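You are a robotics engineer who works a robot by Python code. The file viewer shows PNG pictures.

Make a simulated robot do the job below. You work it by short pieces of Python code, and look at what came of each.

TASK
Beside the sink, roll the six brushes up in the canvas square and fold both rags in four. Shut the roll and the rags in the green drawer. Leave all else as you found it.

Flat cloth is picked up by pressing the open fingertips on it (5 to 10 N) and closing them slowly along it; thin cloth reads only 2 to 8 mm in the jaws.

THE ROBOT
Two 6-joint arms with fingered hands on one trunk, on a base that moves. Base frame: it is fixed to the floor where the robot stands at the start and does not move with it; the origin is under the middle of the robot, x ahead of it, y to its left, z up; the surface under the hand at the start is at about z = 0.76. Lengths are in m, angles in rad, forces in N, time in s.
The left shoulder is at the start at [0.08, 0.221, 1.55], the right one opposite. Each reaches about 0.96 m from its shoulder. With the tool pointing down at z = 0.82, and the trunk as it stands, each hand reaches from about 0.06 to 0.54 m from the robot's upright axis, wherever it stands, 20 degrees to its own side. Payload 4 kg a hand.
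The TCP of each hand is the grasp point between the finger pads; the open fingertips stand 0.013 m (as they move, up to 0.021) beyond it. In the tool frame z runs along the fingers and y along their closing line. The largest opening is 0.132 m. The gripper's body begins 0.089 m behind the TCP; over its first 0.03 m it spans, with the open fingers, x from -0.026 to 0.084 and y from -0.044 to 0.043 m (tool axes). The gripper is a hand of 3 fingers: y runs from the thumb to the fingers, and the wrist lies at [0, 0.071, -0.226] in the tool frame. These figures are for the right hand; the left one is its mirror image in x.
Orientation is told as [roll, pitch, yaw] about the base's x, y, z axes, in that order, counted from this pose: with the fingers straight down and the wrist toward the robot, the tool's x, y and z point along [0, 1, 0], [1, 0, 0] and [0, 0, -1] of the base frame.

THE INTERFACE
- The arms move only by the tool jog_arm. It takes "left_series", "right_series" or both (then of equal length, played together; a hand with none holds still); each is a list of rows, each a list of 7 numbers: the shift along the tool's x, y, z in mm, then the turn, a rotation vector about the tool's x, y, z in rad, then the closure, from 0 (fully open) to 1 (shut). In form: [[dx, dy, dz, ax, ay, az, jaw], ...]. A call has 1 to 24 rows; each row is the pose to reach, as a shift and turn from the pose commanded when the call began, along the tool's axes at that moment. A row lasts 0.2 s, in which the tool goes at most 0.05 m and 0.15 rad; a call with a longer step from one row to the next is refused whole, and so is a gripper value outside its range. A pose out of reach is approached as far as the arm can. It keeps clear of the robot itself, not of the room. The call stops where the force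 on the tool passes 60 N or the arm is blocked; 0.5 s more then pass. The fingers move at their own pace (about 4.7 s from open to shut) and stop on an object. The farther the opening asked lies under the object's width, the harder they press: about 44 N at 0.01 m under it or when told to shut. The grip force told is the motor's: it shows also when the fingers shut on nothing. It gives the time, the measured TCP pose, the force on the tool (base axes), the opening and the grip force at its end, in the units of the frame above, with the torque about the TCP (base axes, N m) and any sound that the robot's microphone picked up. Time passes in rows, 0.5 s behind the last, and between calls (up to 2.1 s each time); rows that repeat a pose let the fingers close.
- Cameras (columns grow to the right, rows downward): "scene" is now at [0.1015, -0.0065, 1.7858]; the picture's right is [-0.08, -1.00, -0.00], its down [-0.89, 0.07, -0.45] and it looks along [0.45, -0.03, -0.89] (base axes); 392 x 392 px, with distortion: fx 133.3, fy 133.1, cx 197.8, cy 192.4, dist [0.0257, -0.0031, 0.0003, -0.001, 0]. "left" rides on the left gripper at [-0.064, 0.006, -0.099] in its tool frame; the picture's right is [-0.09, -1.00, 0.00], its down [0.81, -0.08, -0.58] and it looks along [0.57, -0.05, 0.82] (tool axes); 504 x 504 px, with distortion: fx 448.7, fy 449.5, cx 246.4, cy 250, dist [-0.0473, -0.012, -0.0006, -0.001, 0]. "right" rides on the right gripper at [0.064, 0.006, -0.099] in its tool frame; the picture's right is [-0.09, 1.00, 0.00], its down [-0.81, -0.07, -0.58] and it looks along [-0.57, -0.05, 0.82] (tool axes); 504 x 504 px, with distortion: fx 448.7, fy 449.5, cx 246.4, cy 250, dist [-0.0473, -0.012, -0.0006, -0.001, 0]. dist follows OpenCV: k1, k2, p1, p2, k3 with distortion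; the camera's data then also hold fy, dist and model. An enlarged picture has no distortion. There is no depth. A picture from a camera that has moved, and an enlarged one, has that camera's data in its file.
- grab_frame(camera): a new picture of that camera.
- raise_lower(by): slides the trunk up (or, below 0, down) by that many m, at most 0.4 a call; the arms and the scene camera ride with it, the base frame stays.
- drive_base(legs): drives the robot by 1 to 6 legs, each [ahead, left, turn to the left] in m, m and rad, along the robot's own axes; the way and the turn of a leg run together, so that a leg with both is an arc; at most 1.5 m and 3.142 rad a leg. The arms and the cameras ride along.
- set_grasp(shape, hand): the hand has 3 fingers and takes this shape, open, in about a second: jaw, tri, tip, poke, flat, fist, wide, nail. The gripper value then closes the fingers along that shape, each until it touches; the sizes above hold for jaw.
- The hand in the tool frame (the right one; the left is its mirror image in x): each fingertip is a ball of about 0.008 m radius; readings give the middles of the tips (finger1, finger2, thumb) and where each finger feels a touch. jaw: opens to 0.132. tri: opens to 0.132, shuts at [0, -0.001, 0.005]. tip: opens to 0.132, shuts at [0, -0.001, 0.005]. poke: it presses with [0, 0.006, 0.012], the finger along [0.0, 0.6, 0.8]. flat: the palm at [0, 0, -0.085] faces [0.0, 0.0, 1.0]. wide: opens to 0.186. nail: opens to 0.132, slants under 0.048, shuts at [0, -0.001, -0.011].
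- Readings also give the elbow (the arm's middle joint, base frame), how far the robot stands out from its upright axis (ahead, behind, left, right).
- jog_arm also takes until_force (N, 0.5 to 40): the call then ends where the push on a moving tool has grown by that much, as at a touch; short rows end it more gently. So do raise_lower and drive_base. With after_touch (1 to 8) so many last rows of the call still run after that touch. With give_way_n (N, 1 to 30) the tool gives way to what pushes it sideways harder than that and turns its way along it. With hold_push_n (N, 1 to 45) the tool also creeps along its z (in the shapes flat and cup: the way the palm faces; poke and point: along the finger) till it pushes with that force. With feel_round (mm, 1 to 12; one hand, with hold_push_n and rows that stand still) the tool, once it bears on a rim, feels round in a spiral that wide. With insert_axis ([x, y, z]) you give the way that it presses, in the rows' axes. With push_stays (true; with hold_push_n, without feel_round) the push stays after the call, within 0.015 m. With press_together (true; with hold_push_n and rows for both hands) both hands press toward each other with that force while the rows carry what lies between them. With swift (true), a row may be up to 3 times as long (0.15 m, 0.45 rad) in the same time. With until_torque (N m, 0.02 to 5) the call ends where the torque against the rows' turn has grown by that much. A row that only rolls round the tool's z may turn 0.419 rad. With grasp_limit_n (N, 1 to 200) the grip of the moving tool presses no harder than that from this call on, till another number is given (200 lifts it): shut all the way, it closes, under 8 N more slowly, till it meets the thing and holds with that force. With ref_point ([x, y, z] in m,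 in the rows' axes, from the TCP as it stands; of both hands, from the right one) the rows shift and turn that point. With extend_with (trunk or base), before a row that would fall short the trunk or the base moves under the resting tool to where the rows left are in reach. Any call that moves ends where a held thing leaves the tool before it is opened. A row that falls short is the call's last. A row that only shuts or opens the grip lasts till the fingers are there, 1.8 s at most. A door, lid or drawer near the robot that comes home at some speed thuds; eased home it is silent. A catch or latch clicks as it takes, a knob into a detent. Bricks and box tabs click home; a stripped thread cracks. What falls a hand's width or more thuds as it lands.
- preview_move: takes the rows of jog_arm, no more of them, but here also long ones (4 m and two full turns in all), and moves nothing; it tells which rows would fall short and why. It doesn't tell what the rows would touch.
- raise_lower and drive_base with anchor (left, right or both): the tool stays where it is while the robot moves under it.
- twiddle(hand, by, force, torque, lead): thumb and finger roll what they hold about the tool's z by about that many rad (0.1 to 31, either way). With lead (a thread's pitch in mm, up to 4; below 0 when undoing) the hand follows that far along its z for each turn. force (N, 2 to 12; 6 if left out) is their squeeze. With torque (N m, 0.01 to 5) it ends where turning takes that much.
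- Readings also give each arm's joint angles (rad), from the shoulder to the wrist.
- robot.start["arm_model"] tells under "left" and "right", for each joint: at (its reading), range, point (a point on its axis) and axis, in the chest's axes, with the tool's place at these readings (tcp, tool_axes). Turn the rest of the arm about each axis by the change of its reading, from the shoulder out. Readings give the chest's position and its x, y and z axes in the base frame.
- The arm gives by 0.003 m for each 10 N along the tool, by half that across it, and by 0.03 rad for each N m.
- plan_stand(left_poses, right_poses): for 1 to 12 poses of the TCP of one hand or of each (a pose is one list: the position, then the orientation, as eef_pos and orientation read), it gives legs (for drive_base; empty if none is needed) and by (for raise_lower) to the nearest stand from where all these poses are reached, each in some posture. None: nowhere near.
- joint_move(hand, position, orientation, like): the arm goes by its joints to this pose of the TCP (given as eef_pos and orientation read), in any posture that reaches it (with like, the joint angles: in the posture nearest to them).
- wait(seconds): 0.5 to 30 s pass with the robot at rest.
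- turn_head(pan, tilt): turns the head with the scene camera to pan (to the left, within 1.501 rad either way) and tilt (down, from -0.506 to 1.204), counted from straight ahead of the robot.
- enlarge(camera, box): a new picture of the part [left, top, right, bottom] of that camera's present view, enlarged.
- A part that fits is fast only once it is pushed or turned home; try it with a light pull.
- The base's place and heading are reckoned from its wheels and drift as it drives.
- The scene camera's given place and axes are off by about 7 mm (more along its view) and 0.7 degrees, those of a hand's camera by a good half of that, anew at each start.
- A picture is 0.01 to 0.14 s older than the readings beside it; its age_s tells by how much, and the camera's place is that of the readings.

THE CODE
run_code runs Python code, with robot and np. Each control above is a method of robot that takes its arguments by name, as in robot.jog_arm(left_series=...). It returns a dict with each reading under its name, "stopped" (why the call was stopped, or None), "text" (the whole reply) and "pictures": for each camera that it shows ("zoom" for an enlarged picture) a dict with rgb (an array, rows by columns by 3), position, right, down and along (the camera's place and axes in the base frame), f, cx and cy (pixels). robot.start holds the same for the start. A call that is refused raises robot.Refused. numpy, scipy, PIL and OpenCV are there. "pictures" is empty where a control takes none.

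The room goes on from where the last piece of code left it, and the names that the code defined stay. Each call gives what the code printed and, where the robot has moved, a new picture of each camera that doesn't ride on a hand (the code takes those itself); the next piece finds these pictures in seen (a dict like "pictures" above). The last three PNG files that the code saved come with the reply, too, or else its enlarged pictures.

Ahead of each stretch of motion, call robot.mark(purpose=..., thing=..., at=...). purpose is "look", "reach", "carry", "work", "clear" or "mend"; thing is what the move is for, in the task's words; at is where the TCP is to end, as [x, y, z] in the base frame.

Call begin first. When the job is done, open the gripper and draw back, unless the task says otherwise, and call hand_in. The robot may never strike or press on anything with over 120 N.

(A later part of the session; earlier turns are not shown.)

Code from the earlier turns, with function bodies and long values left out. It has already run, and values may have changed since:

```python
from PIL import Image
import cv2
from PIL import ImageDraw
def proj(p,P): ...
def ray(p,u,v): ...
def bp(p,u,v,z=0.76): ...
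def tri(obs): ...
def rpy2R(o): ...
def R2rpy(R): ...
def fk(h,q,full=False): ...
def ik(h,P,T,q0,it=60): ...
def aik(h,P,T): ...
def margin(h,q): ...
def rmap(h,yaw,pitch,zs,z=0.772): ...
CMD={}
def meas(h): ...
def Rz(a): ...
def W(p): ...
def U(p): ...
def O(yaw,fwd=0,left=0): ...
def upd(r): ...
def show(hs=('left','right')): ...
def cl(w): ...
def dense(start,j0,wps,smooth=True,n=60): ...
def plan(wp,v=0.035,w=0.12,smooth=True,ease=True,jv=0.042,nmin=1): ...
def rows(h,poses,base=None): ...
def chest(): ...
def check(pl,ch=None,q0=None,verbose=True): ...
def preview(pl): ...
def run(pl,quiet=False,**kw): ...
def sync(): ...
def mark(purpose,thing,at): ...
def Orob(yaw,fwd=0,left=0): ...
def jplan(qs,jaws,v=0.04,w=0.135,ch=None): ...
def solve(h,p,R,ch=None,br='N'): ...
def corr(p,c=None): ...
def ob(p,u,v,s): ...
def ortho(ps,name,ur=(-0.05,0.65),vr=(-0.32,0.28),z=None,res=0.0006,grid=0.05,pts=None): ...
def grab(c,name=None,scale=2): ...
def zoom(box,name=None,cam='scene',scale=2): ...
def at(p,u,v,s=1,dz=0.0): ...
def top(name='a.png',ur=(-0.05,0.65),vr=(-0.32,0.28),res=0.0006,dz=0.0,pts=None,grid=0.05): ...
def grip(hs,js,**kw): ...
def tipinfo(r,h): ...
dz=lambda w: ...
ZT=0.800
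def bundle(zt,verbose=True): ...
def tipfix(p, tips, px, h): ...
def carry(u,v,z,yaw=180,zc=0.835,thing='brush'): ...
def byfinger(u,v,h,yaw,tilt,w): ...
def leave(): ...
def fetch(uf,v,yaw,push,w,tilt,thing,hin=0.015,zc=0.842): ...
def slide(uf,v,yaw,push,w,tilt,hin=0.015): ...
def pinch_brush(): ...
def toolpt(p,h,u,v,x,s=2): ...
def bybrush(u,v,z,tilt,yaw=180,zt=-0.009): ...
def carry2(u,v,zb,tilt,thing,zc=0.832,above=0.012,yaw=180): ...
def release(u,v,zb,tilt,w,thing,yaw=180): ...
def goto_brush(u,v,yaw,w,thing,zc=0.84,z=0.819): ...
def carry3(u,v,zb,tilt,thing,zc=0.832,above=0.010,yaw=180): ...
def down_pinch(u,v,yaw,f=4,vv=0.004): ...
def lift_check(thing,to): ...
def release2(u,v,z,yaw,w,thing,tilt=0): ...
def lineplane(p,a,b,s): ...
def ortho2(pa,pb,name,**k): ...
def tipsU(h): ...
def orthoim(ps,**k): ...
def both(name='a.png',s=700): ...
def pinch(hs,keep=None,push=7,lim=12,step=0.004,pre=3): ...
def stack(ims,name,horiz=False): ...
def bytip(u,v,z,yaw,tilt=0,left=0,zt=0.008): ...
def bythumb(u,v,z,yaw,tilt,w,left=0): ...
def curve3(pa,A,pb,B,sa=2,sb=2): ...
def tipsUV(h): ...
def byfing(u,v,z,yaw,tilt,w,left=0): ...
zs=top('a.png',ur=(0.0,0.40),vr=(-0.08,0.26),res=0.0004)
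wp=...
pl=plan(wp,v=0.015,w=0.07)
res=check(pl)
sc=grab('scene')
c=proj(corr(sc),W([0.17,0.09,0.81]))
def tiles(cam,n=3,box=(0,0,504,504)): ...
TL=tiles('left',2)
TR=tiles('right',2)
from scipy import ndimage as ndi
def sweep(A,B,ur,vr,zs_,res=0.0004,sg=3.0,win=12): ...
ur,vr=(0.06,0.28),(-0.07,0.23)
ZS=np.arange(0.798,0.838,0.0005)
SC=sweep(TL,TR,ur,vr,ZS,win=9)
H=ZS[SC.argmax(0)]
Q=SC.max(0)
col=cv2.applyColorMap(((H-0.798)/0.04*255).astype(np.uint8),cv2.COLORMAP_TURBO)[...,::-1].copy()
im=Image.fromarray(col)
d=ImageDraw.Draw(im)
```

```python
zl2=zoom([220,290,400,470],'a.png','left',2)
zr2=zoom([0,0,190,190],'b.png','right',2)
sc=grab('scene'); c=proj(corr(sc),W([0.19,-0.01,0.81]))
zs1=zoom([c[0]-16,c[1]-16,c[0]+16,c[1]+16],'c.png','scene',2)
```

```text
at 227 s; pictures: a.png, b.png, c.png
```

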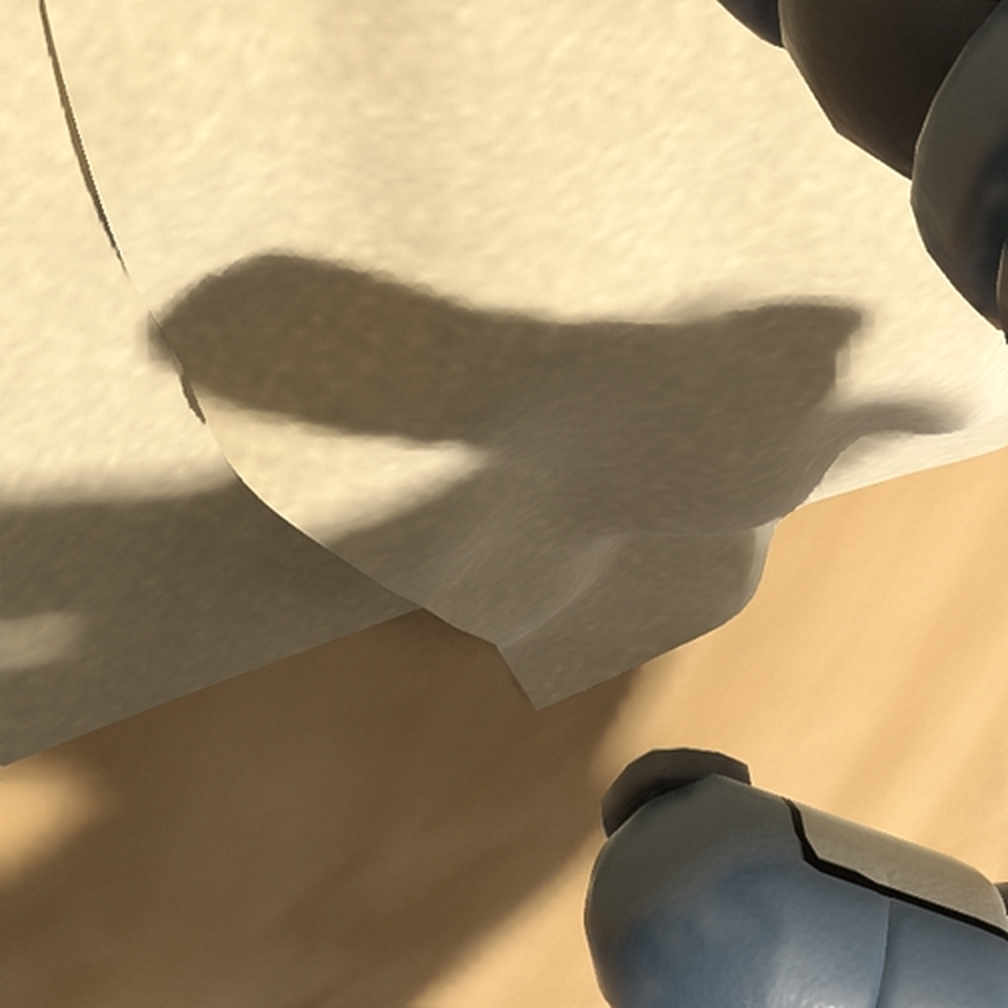

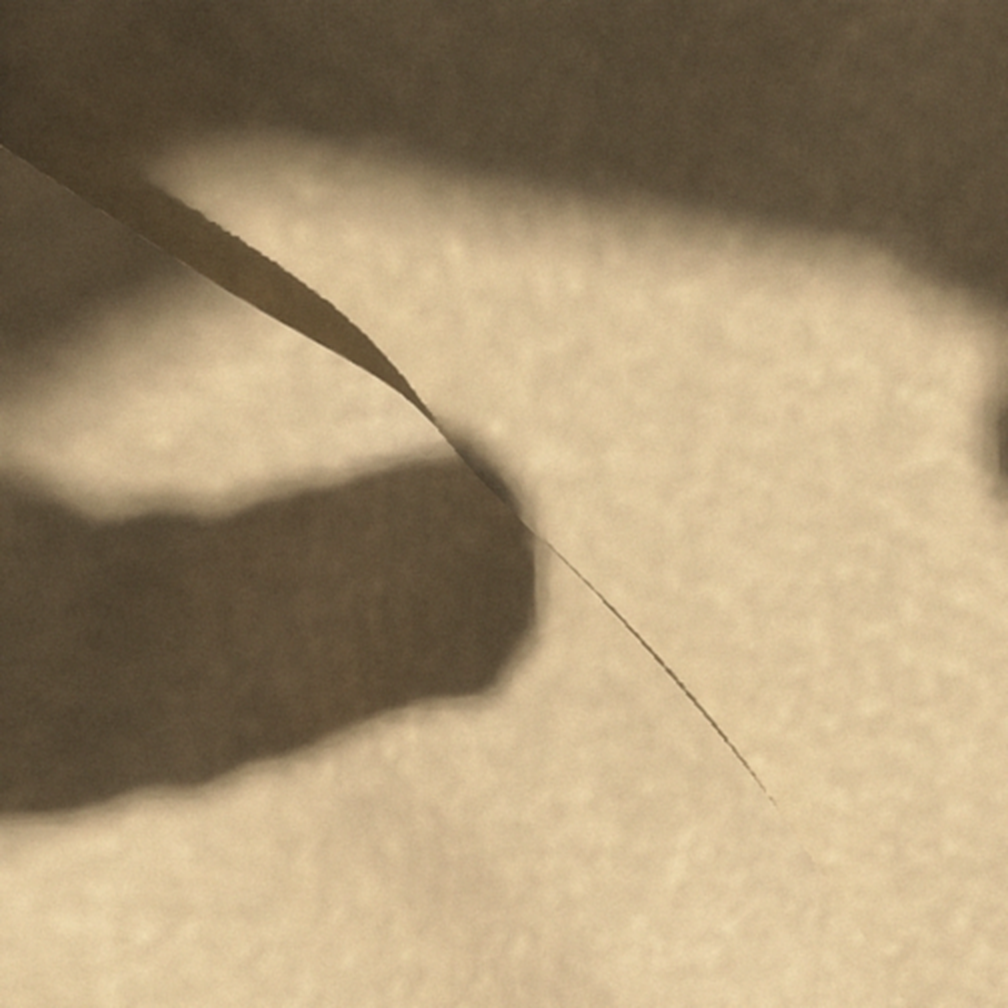

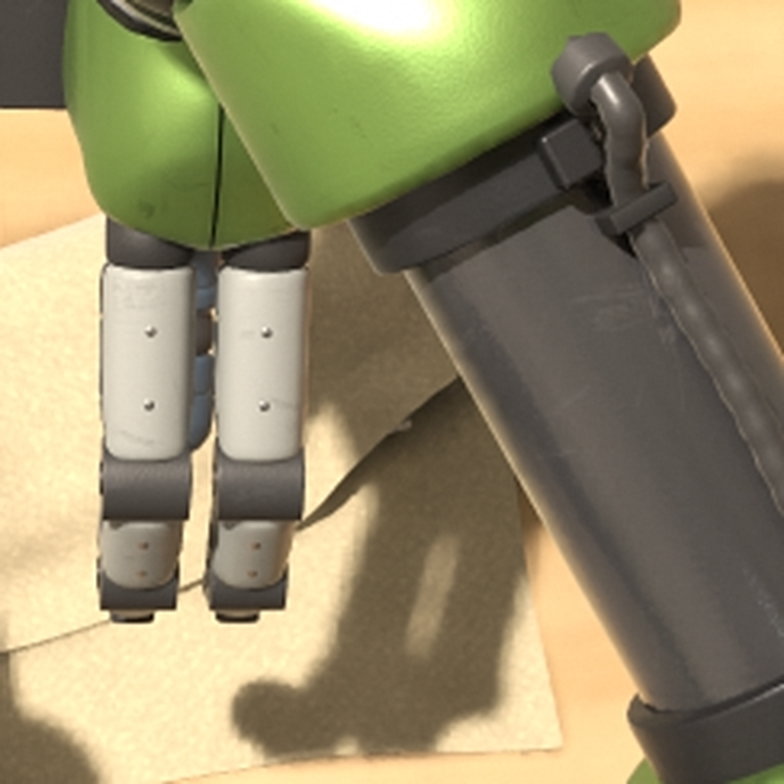

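```python
EL=[(125,270),(170,350),(205,420),(240,480),(290,525),(350,565),(425,607),(497,645)]
ER=[(780,805),(650,650),(530,530),(440,430),(390,385),(280,320),(180,260),(0,148)]
print('L-R'); curve3(zl2,EL,zr2,ER)
ES=[(200,585),(300,527),(330,500),(360,460),(400,418),(460,376)]
print('L-S'); curve3(zl2,EL,zs1,ES)
for z in (0.801,0.808,0.815): print(z,'tip',np.round(at(zs1,402,425,2,z-ZT),3),'corner',[np.round(at(zl2,x,y,2,z-ZT)[:2],3).tolist() for x,y in [(497,645),(538,710),(745,610),(775,522)]])
for z in (0.801,0.81,0.82): print(z,[np.round(at(zs[0],0,0)[:2],3).tolist()][:0])
```

```text
L-R
(125, 270) [([0.1449, 0.0335, 0.8058], [650.0, 650.0], np.float64(2.7))]
(170, 350) [([0.1451, 0.0319, 0.8137], [668.0, 672.0], np.float64(0.1)), ([0.1452, 0.0317, 0.8136], [666.0, 669.0], np.float64(0.1)), ([0.1453, 0.0316, 0.8135], [664.0, 666.0], np.float64(0.1))]
(205, 420) [([0.1447, 0.0311, 0.8206], [691.0, 699.0], np.float64(0.1)), ([0.1448, 0.0309, 0.8204], [689.0, 696.0], np.float64(0.1)), ([0.1449, 0.0307, 0.8203], [686.0, 694.0], np.float64(0.1))]
(240, 480) [([0.1418, 0.0355, 0.8296], [775.0, 800.0], np.float64(0.1)), ([0.1419, 0.0353, 0.8295], [773.0, 797.0], np.float64(0.1)), ([0.1422, 0.0348, 0.8291], [766.0, 789.0], np.float64(0.1))]
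(290, 525) [([0.1631, 0.0027, 0.8149], [282.0, 321.0], np.float64(0.1)), ([0.1632, 0.0026, 0.8148], [280.0, 320.0], np.float64(0.1))]
(350, 565) [([0.1716, -0.0062, 0.8156], [82.0, 199.0], np.float64(0.2))]
(425, 607) []
(497, 645) []
L-S
(125, 270) [([0.1459, 0.0315, 0.8042], [245.0, 559.0], np.float64(0.2))]
(170, 350) [([0.1531, 0.0185, 0.804], [295.0, 530.0], np.float64(0.2))]
(205, 420) [([0.1556, 0.0128, 0.8082], [317.0, 512.0], np.float64(0.2))]
(240, 480) [([0.158, 0.0082, 0.8122], [334.0, 495.0], np.float64(0.2))]
(290, 525) [([0.1627, 0.0034, 0.8153], [351.0, 472.0], np.float64(0.2))]
(350, 565) [([0.1704, -0.0042, 0.8167], [379.0, 440.0], np.float64(0.2))]
(425, 607) [([0.1866, -0.0229, 0.8134], [449.0, 384.0], np.float64(0.2))]
(497, 645) []
0.801 tip [ 0.182 -0.01   0.801] corner [[0.217, -0.061], [0.229, -0.081], [0.263, -0.077], [0.26, -0.057]]
0.808 tip [ 0.179 -0.01   0.808] corner [[0.207, -0.047], [0.219, -0.066], [0.251, -0.062], [0.248, -0.044]]
0.815 tip [ 0.175 -0.01   0.815] corner [[0.198, -0.033], [0.209, -0.051], [0.239, -0.047], [0.236, -0.03]]
0.801 []
0.81 []
0.82 []
at 227 s; pictures: none, as the robot has not moved
```

```python
wp={'right':[(W([0.19,-0.02,0.875]),O(181,-10,3),cl(0.036)),(W([0.24,-0.062,0.848]),O(181,0.5,0),cl(0.03))]}
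pl=plan(wp,v=0.035,w=0.1); check(pl)
mark('mend','canvas square',pl['right'][-1][0])
r=run(pl)
L,R_=both('b.png')
sc=grab('scene'); c=proj(corr(sc),W([0.17,0.07,0.81]))
zs1=zoom([c[0]-33,c[1]-33,c[0]+33,c[1]+33],'c.png','scene',2)
```

```text
right 6 rows; maxerr 0.0000 bad [] maxdq 0.12 minmargin 0.19 qend [-0.38  0.19  0.    1.83 -0.23 -1.35 -2.81] elbow zmin 0.96
right joints allow a turn about the tool's z of: [1.396, -0.175]
right uvz [ 0.2404 -0.0624  0.8486] rpy [-1.000e-01  3.000e-01 -1.788e+02] F [-0.2, 0.7, -0.5] w 0.0288 g 0.2 q [-0.379, 0.185, 0.0, 1.841, -0.23, -1.36, -2.817]
t 229.0 stopped None chest [0.0191, -0.1376, 1.3198]
at 229 s; pictures: scene, b.png, c.png
```

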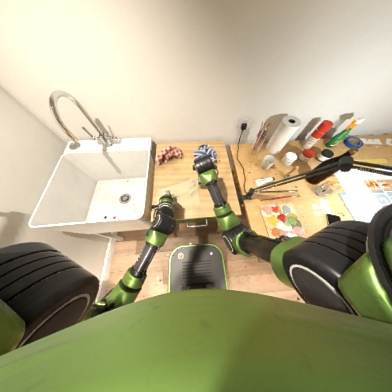

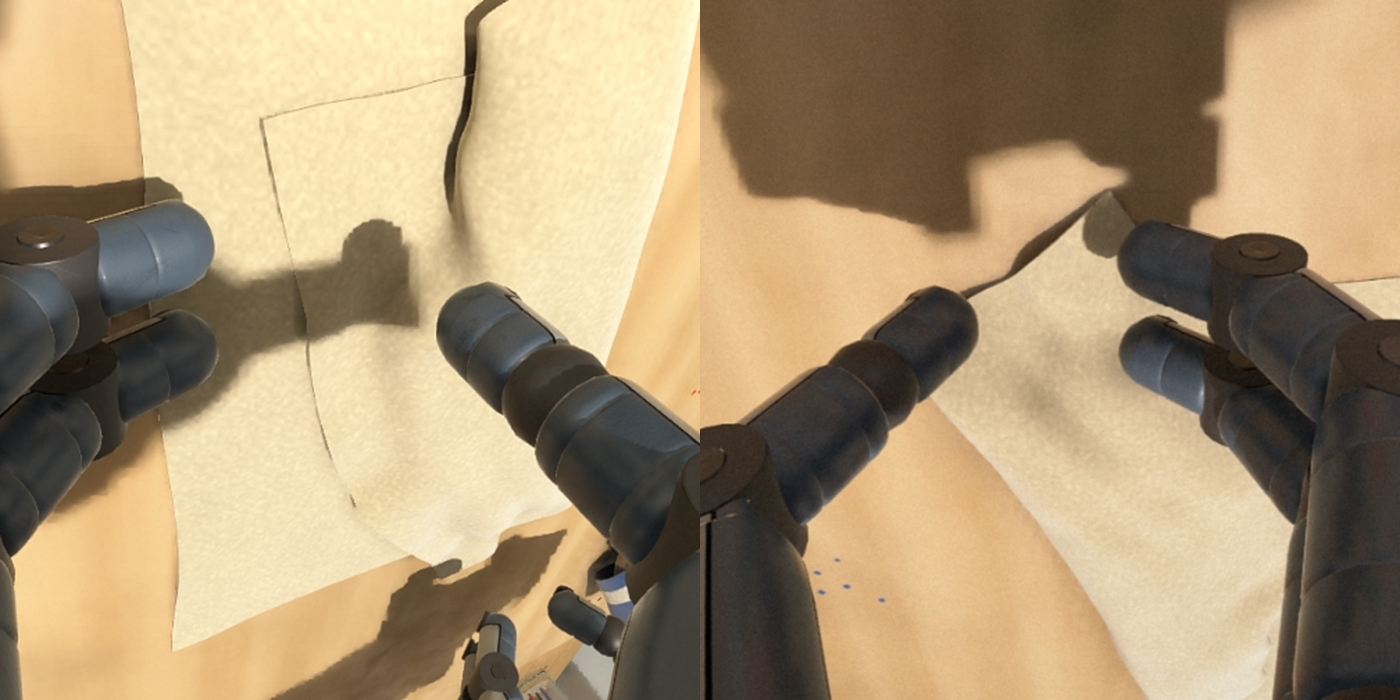

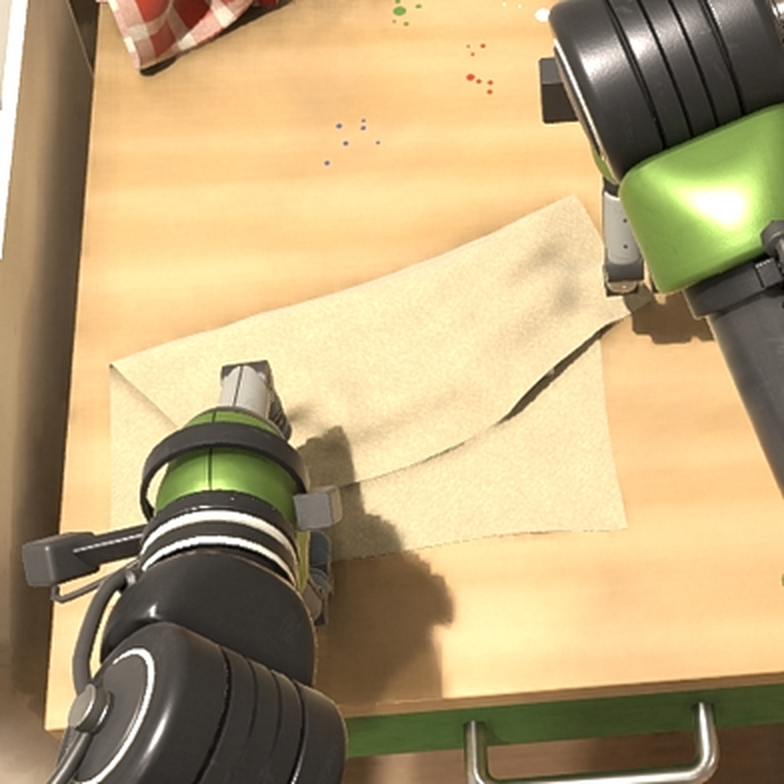

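```python
zr2=zoom([150,110,350,310],'a.png','right',2)
zl2=zoom([280,340,400,460],'b.png','left',2)
c=proj(corr(sc),W([0.22,-0.03,0.81])); zs2=zoom([c[0]-11,c[1]-11,c[0]+11,c[1]+11],'c.png','scene',2)
```

```text
at 229 s; pictures: a.png, b.png, c.png
```

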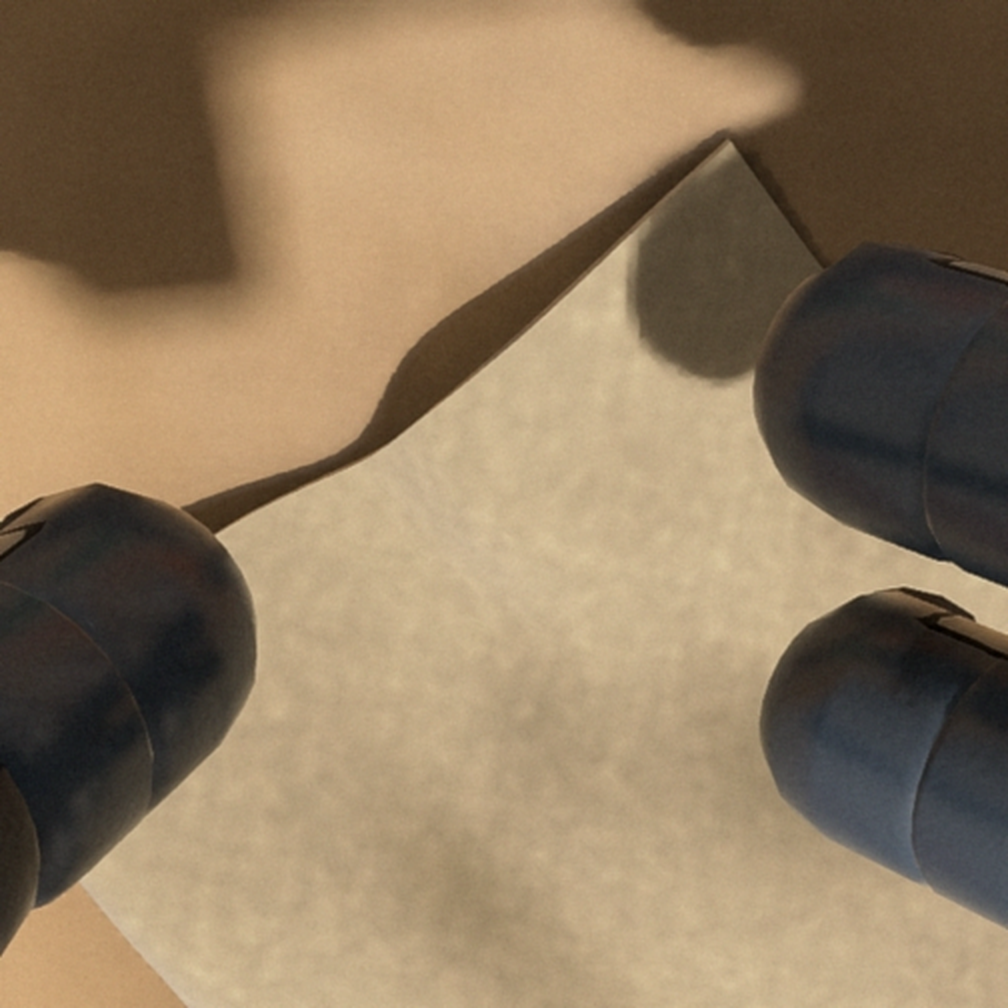

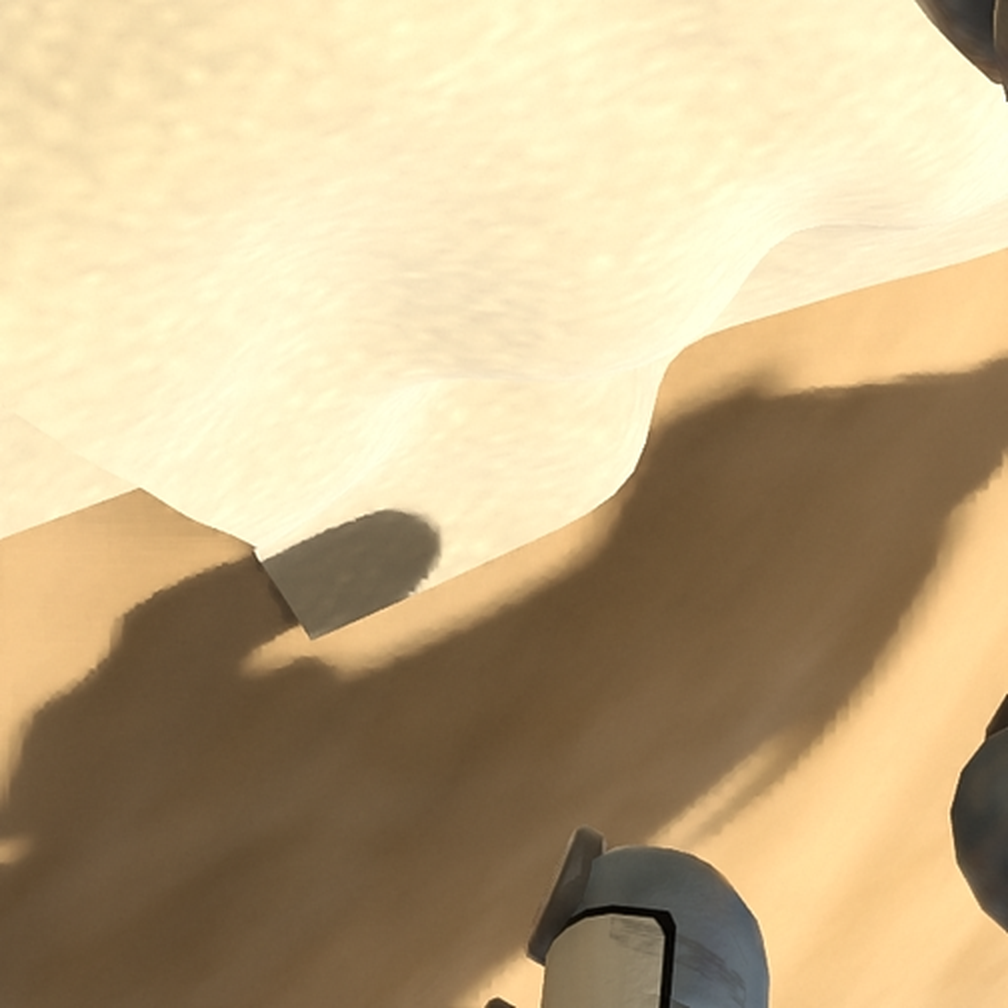

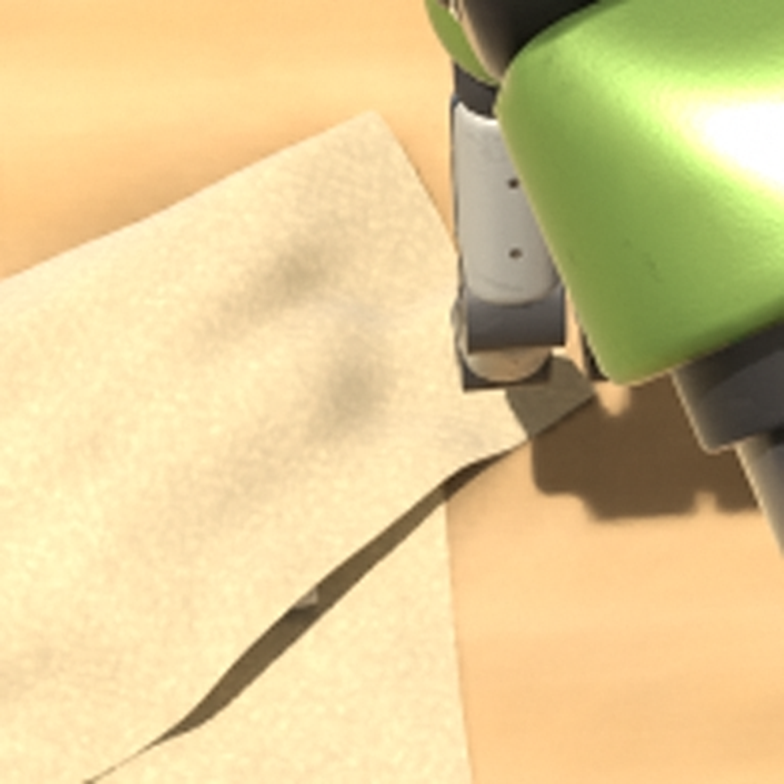

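```python
def T(*obs,s=2):
    X,e=tri([(corr(p),(x+.5)/s-.5,(y+.5)/s-.5) for p,x,y in obs]); return np.round(U(X),4),[np.round(x,1).tolist() for x in e]
print('corner',T((zr2,729,140),(zl2,313,638),(zs2,595,398)))
print('side'); curve3(zr2,[(640,222),(520,335),(385,447),(300,490),(220,530)],zl2,[(313,638),(420,593),(550,532),(615,493),(640,455),(665,370),(700,335),(800,303),(1000,250)])
print([np.round(at(zr2,x,y,2,0.001)[:2],3).tolist() for x,y in [(729,140),(825,265),(385,447),(220,530),(80,885)]])
for z in (0.801,0.808,0.815): print(z,[np.round(at(zs2,x,y,2,z-ZT)[:2],3).tolist() for x,y in [(372,112),(455,255),(595,398),(490,460),(442,487),(345,400),(295,270),(308,600)]])
```

```text
corner (array([ 0.2227, -0.0713,  0.8034]), [[3.6, 10.2], [-8.5, -5.8], [3.3, -4.3]])
side
(640, 222) [([0.2298, -0.0684, 0.8062], [392.0, 605.0], np.float64(0.2))]
(520, 335) [([0.2388, -0.0616, 0.8089], [519.0, 546.0], np.float64(0.1))]
(385, 447) [([0.2495, -0.053, 0.8085], [645.0, 437.0], np.float64(0.1))]
(300, 490) [([0.2568, -0.0476, 0.8047], [702.0, 335.0], np.float64(0.3))]
(220, 530) [([0.2633, -0.0454, 0.8062], [780.0, 309.0], np.float64(0.1))]
[[0.223, -0.072], [0.216, -0.062], [0.25, -0.049], [0.264, -0.042], [0.282, -0.006]]
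0.801 [[0.293, -0.031], [0.257, -0.045], [0.222, -0.07], [0.21, -0.048], [0.205, -0.038], [0.226, -0.021], [0.256, -0.013], [0.182, -0.011]]
0.808 [[0.288, -0.031], [0.253, -0.045], [0.218, -0.069], [0.206, -0.048], [0.201, -0.038], [0.222, -0.021], [0.252, -0.013], [0.178, -0.01]]
0.815 [[0.284, -0.03], [0.249, -0.044], [0.214, -0.069], [0.202, -0.047], [0.197, -0.038], [0.218, -0.02], [0.248, -0.013], [0.175, -0.01]]
at 229 s; pictures: none, as the robot has not moved
```

```python
def pinchpose(uf,vf,yaw,w,z=0.8185,tilt=0.5):
    p,R,j=byfing(uf,vf,0.81,yaw,tilt,w); p=p.copy(); p[2]=W([0,0,z])[2]; return (p,R,j)
g=pinchpose(0.217,-0.055,188,0.021)
pl=plan({'right':[(g[0]+[0,0,0.012],g[1],g[2]),g]},v=0.012,w=0.06); check(pl)
mark('reach','canvas square',g[0])
r=run(pl)
r=pinch(['right'],keep={'right':-1},push=9,lim=12,step=0.0035)
L,R_=both('b.png')
```

```text
right 5 rows; maxerr 0.0001 bad [] maxdq 0.04 minmargin 0.09 qend [-0.38  0.16  0.    1.78 -0.16 -1.25 -2.91] elbow zmin 0.96
right joints allow a turn about the tool's z of: [1.571, 0.0]
right uvz [ 0.2352 -0.0529  0.8189] rpy [ 1.000e-01  4.000e-01 -1.722e+02] F [-0.2, 0.2, -0.1] w 0.0211 g 0.0 q [-0.387, 0.152, 0.0, 1.794, -0.168, -1.258, -2.902]
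t 230.6 stopped None chest [0.019, -0.1376, 1.3198]
right joints allow a turn about the tool's z of: [1.571, 0.0]
right uvz [ 0.2475 -0.0506  0.8114] rpy [   0.     0.6 -172.2] F [-1.9, 0.1, 8.7] w 0.0099 g 12.0 q [-0.38, 0.178, 0.0, 1.735, -0.164, -1.223, -2.902]
t 233.5 stopped None chest [0.0176, -0.1377, 1.3198]
right tips z-ZT [0.0094, 0.0095, 0.0106] tool [[0.0118, 0.0072, 0.0019], [-0.012, 0.0076, 0.0018], [0.0003, -0.0056, 0.0009]] touch None meanF [-2.58, -0.35, 9.88]
at 233 s; pictures: scene, b.png
```

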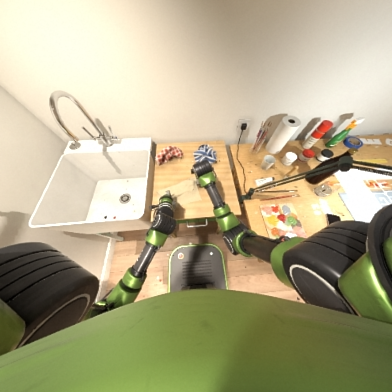

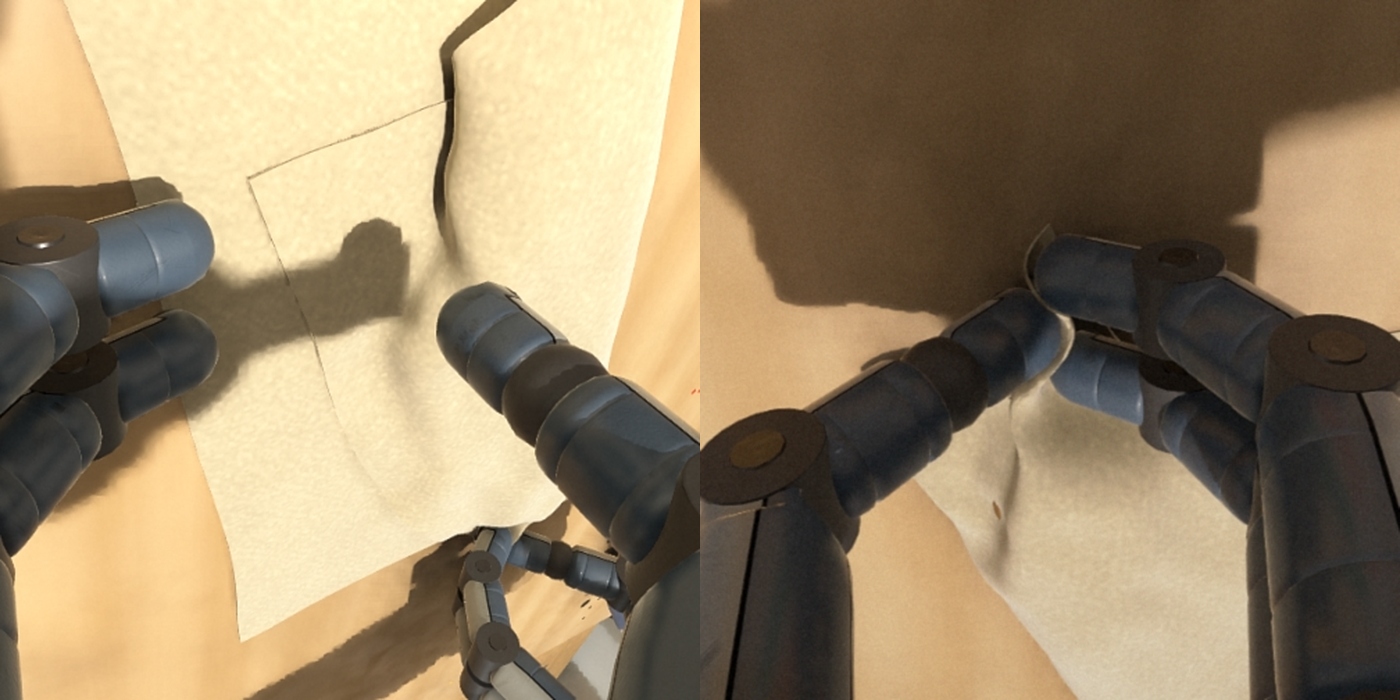

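```python
p,R=CMD['right']; print(np.round(U(p),4))
pl=plan({'right':[(W([0.248,-0.049,0.845]),R,1.0)]},v=0.008)
mark('mend','canvas square',pl['right'][-1][0])
r=run(pl); tipinfo(r,'right')
L,R_=both('b.png')
zl2=zoom([280,320,440,480],'a.png','left',2)
sc=grab('scene'); c=proj(corr(sc),W([0.17,0.07,0.81]))
zs1=zoom([c[0]-33,c[1]-33,c[0]+33,c[1]+33],'c.png','scene',2)
```

```text
[ 0.2476 -0.0506  0.8088]
right joints allow a turn about the tool's z of: [1.396, 0.0]
right uvz [ 0.2484 -0.0493  0.8434] rpy [   0.     0.4 -172.2] F [0.0, 0.0, -1.0] w 0.0067 g 12.0 q [-0.384, 0.204, 0.0, 1.799, -0.162, -1.314, -2.915]
t 235.2 stopped None chest [0.0191, -0.1375, 1.3198]
right tips z-ZT [0.0409, 0.0399, 0.0425] tool [[0.0124, 0.0056, 0.0025], [-0.0131, 0.0055, 0.0035], [0.0005, -0.0062, 0.0009]] touch None meanF None
at 235 s; pictures: scene, b.png, a.png, c.png
```

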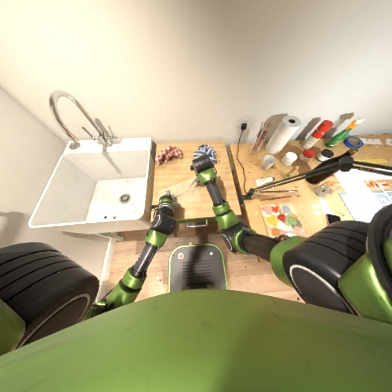

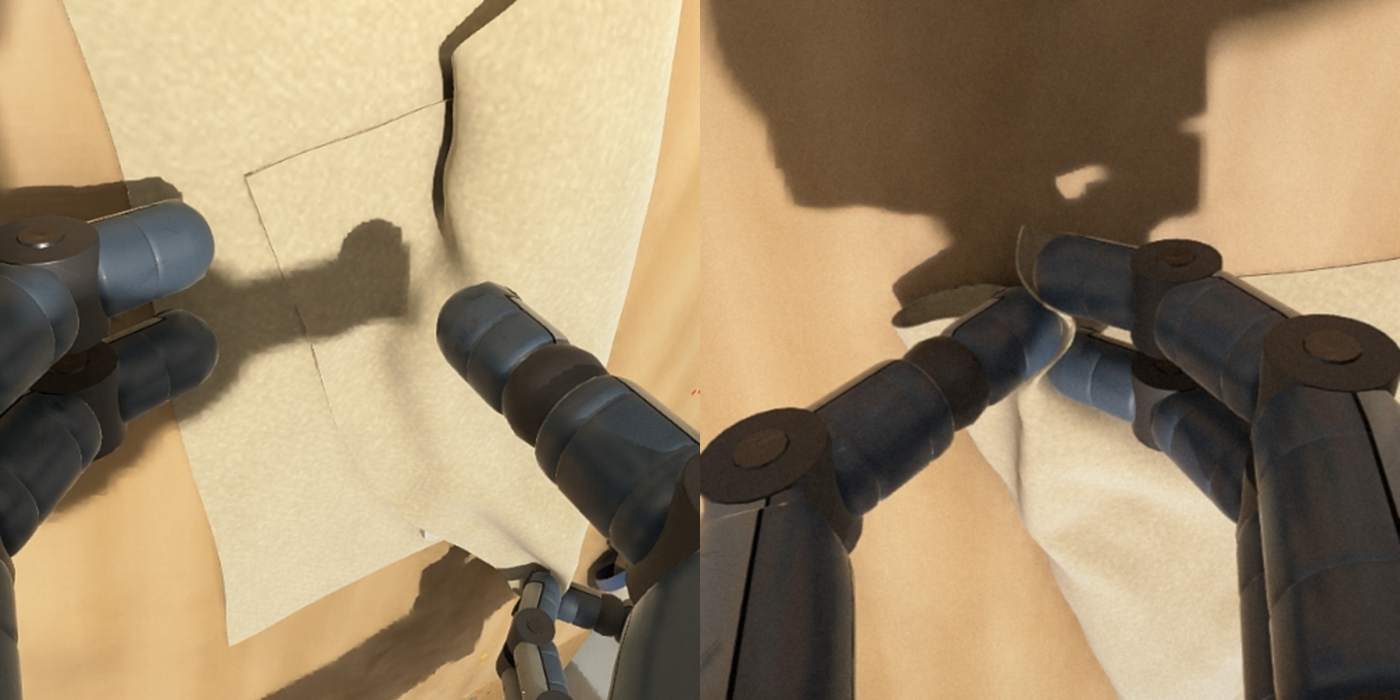

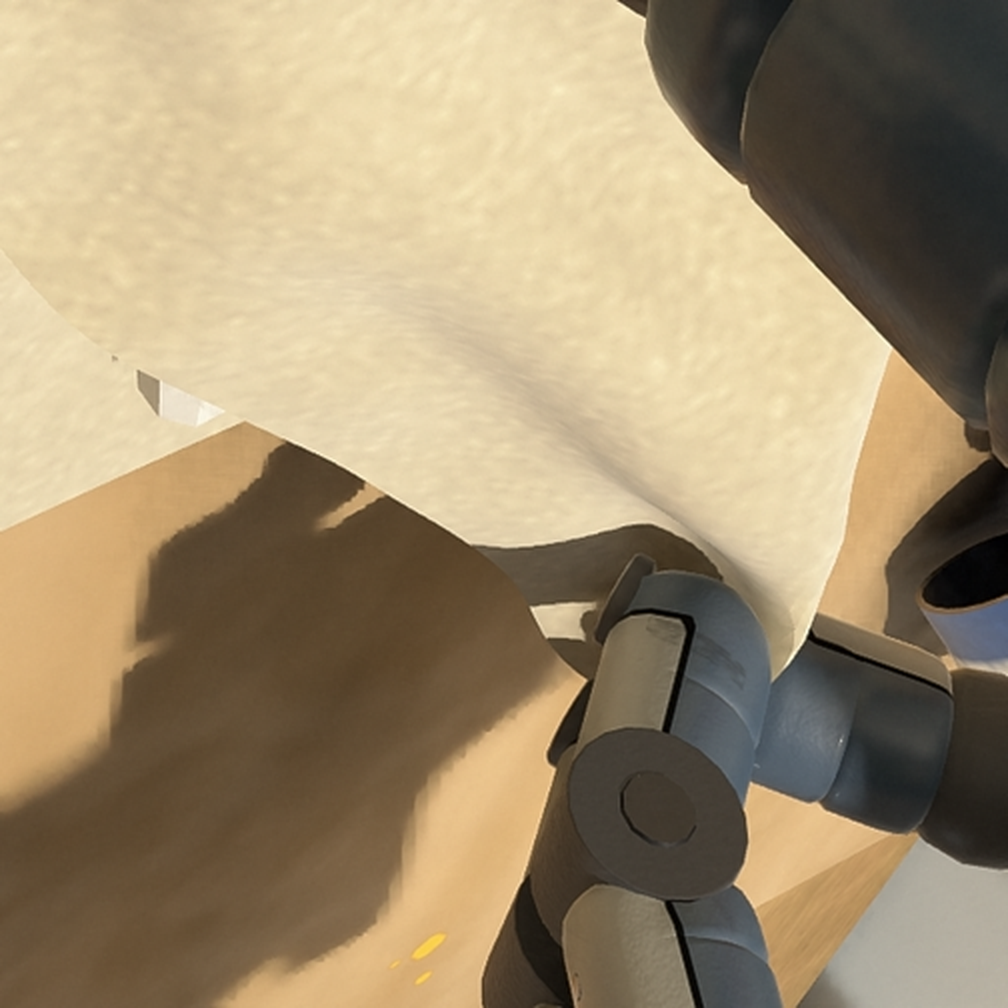

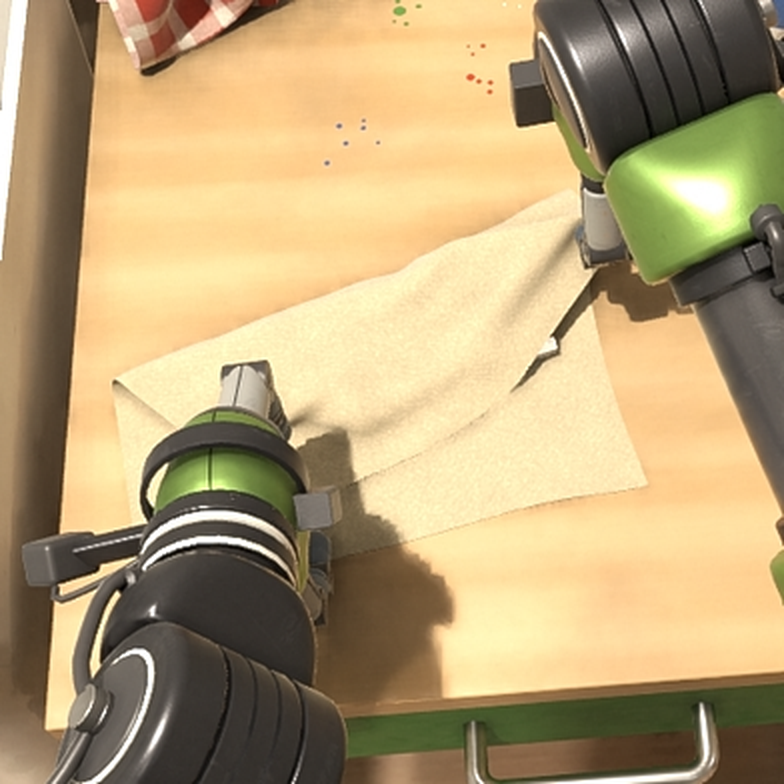

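```python
wp={'right':[(W([0.258,-0.044,0.868]),O(186,-5,0),1.0),(W([0.278,-0.030,0.888]),O(184,-14,3),1.0)],
    'left':[byfing(0.11,0.09,0.84,-176,28,0.042),byfing(0.15,0.058,0.846,-176,28,0.042)]}
pl=plan(wp,v=0.022,w=0.07); res=check(pl); preview(pl)
mark('mend','canvas square',pl['right'][-1][0])
r=run(pl); tipinfo(r,'right')
L,R_=both('b.png')
sc=grab('scene'); c=proj(corr(sc),W([0.19,0.07,0.81]))
zs1=zoom([c[0]-30,c[1]-30,c[0]+30,c[1]+30],'c.png','scene',2)
```

```text
right 6 rows; maxerr 0.0000 bad [] maxdq 0.07 minmargin 0.08 qend [-0.34  0.48  0.    1.56 -0.06 -1.58 -2.87] elbow zmin 0.96
left 6 rows; maxerr 0.0001 bad [] maxdq 0.05 minmargin 0.30 qend [-0.6  -0.22  0.    2.15 -0.75 -0.98 -2.35] elbow zmin 0.95
min wrist dist 0.290
every row is in reach
left fingertips at the last pose, as now bent (base frame): [[0.467, -0.011, 0.845], [0.472, -0.034, 0.846], [0.519, -0.012, 0.874]]
right fingertips at the last pose, as now bent (base frame): [[0.602, -0.107, 0.884], [0.598, -0.084, 0.886], [0.612, -0.093, 0.884]]
left joints allow a turn about the tool's z of: [0.349, -1.571] | right joints allow a turn about the tool's z of: [1.222, -0.175]
right uvz [ 0.2779 -0.0305  0.8872] rpy [  -4.1  -13.9 -175.5] F [-0.4, -0.2, -1.7] w 0.0038 g 12.0 q [-0.342, 0.468, 0.0, 1.574, -0.061, -1.585, -2.864]
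left uvz [0.1734 0.0604 0.8641] rpy [   2.1   27.9 -175.7] F [-0.1, 0.4, 0.2] w 0.0413 g 0.1 q [-0.606, -0.227, 0.0, 2.159, -0.749, -0.981, -2.349]
t 237.0 stopped None chest [0.0199, -0.1376, 1.3198]
right tips z-ZT [0.0834, 0.0858, 0.0848] tool [[0.012, 0.0062, 0.0046], [-0.0121, 0.0068, 0.004], [0.0005, -0.0062, 0.0009]] touch None meanF None
at 237 s; pictures: scene, b.png, c.png
```

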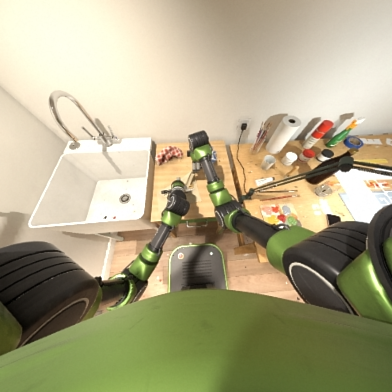

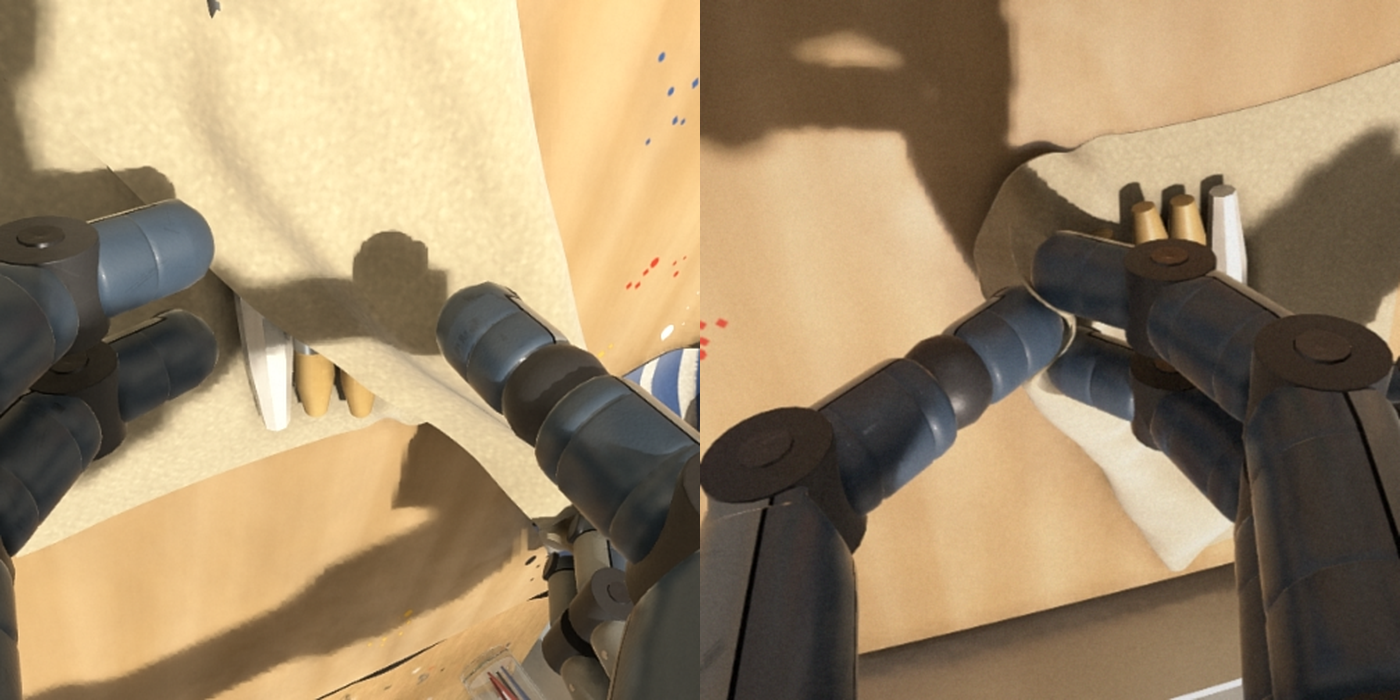

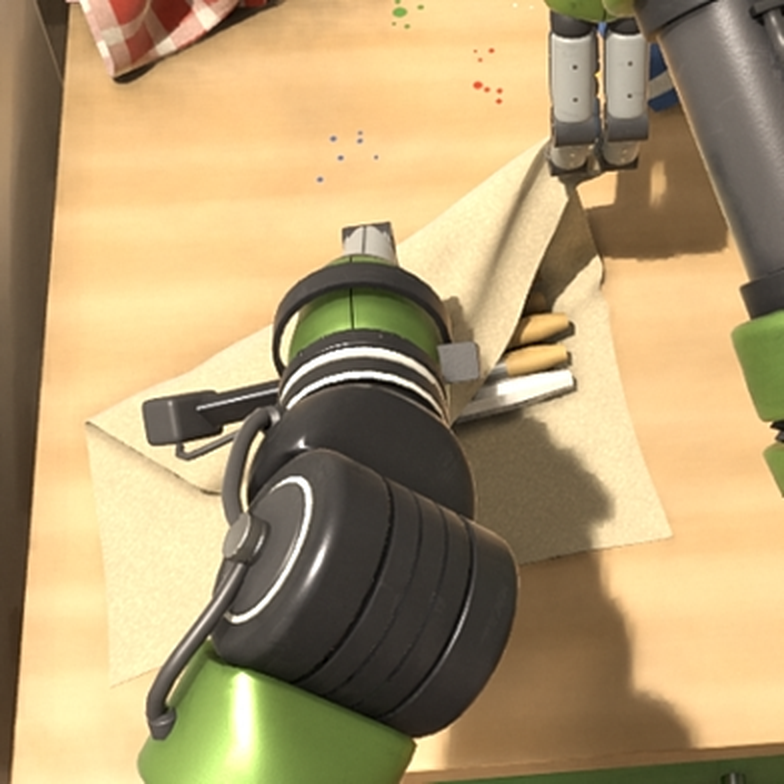

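```python
zl2=zoom([130,170,410,400],'a.png','left',2)
c=proj(corr(sc),W([0.22,0.01,0.83])); zs2=zoom([c[0]-12,c[1]-12,c[0]+12,c[1]+12],'b.png','scene',2)
zl3=zoom([0,0,250,250],'c.png','left',2)
```

```text
at 237 s; pictures: a.png, b.png, c.png
```

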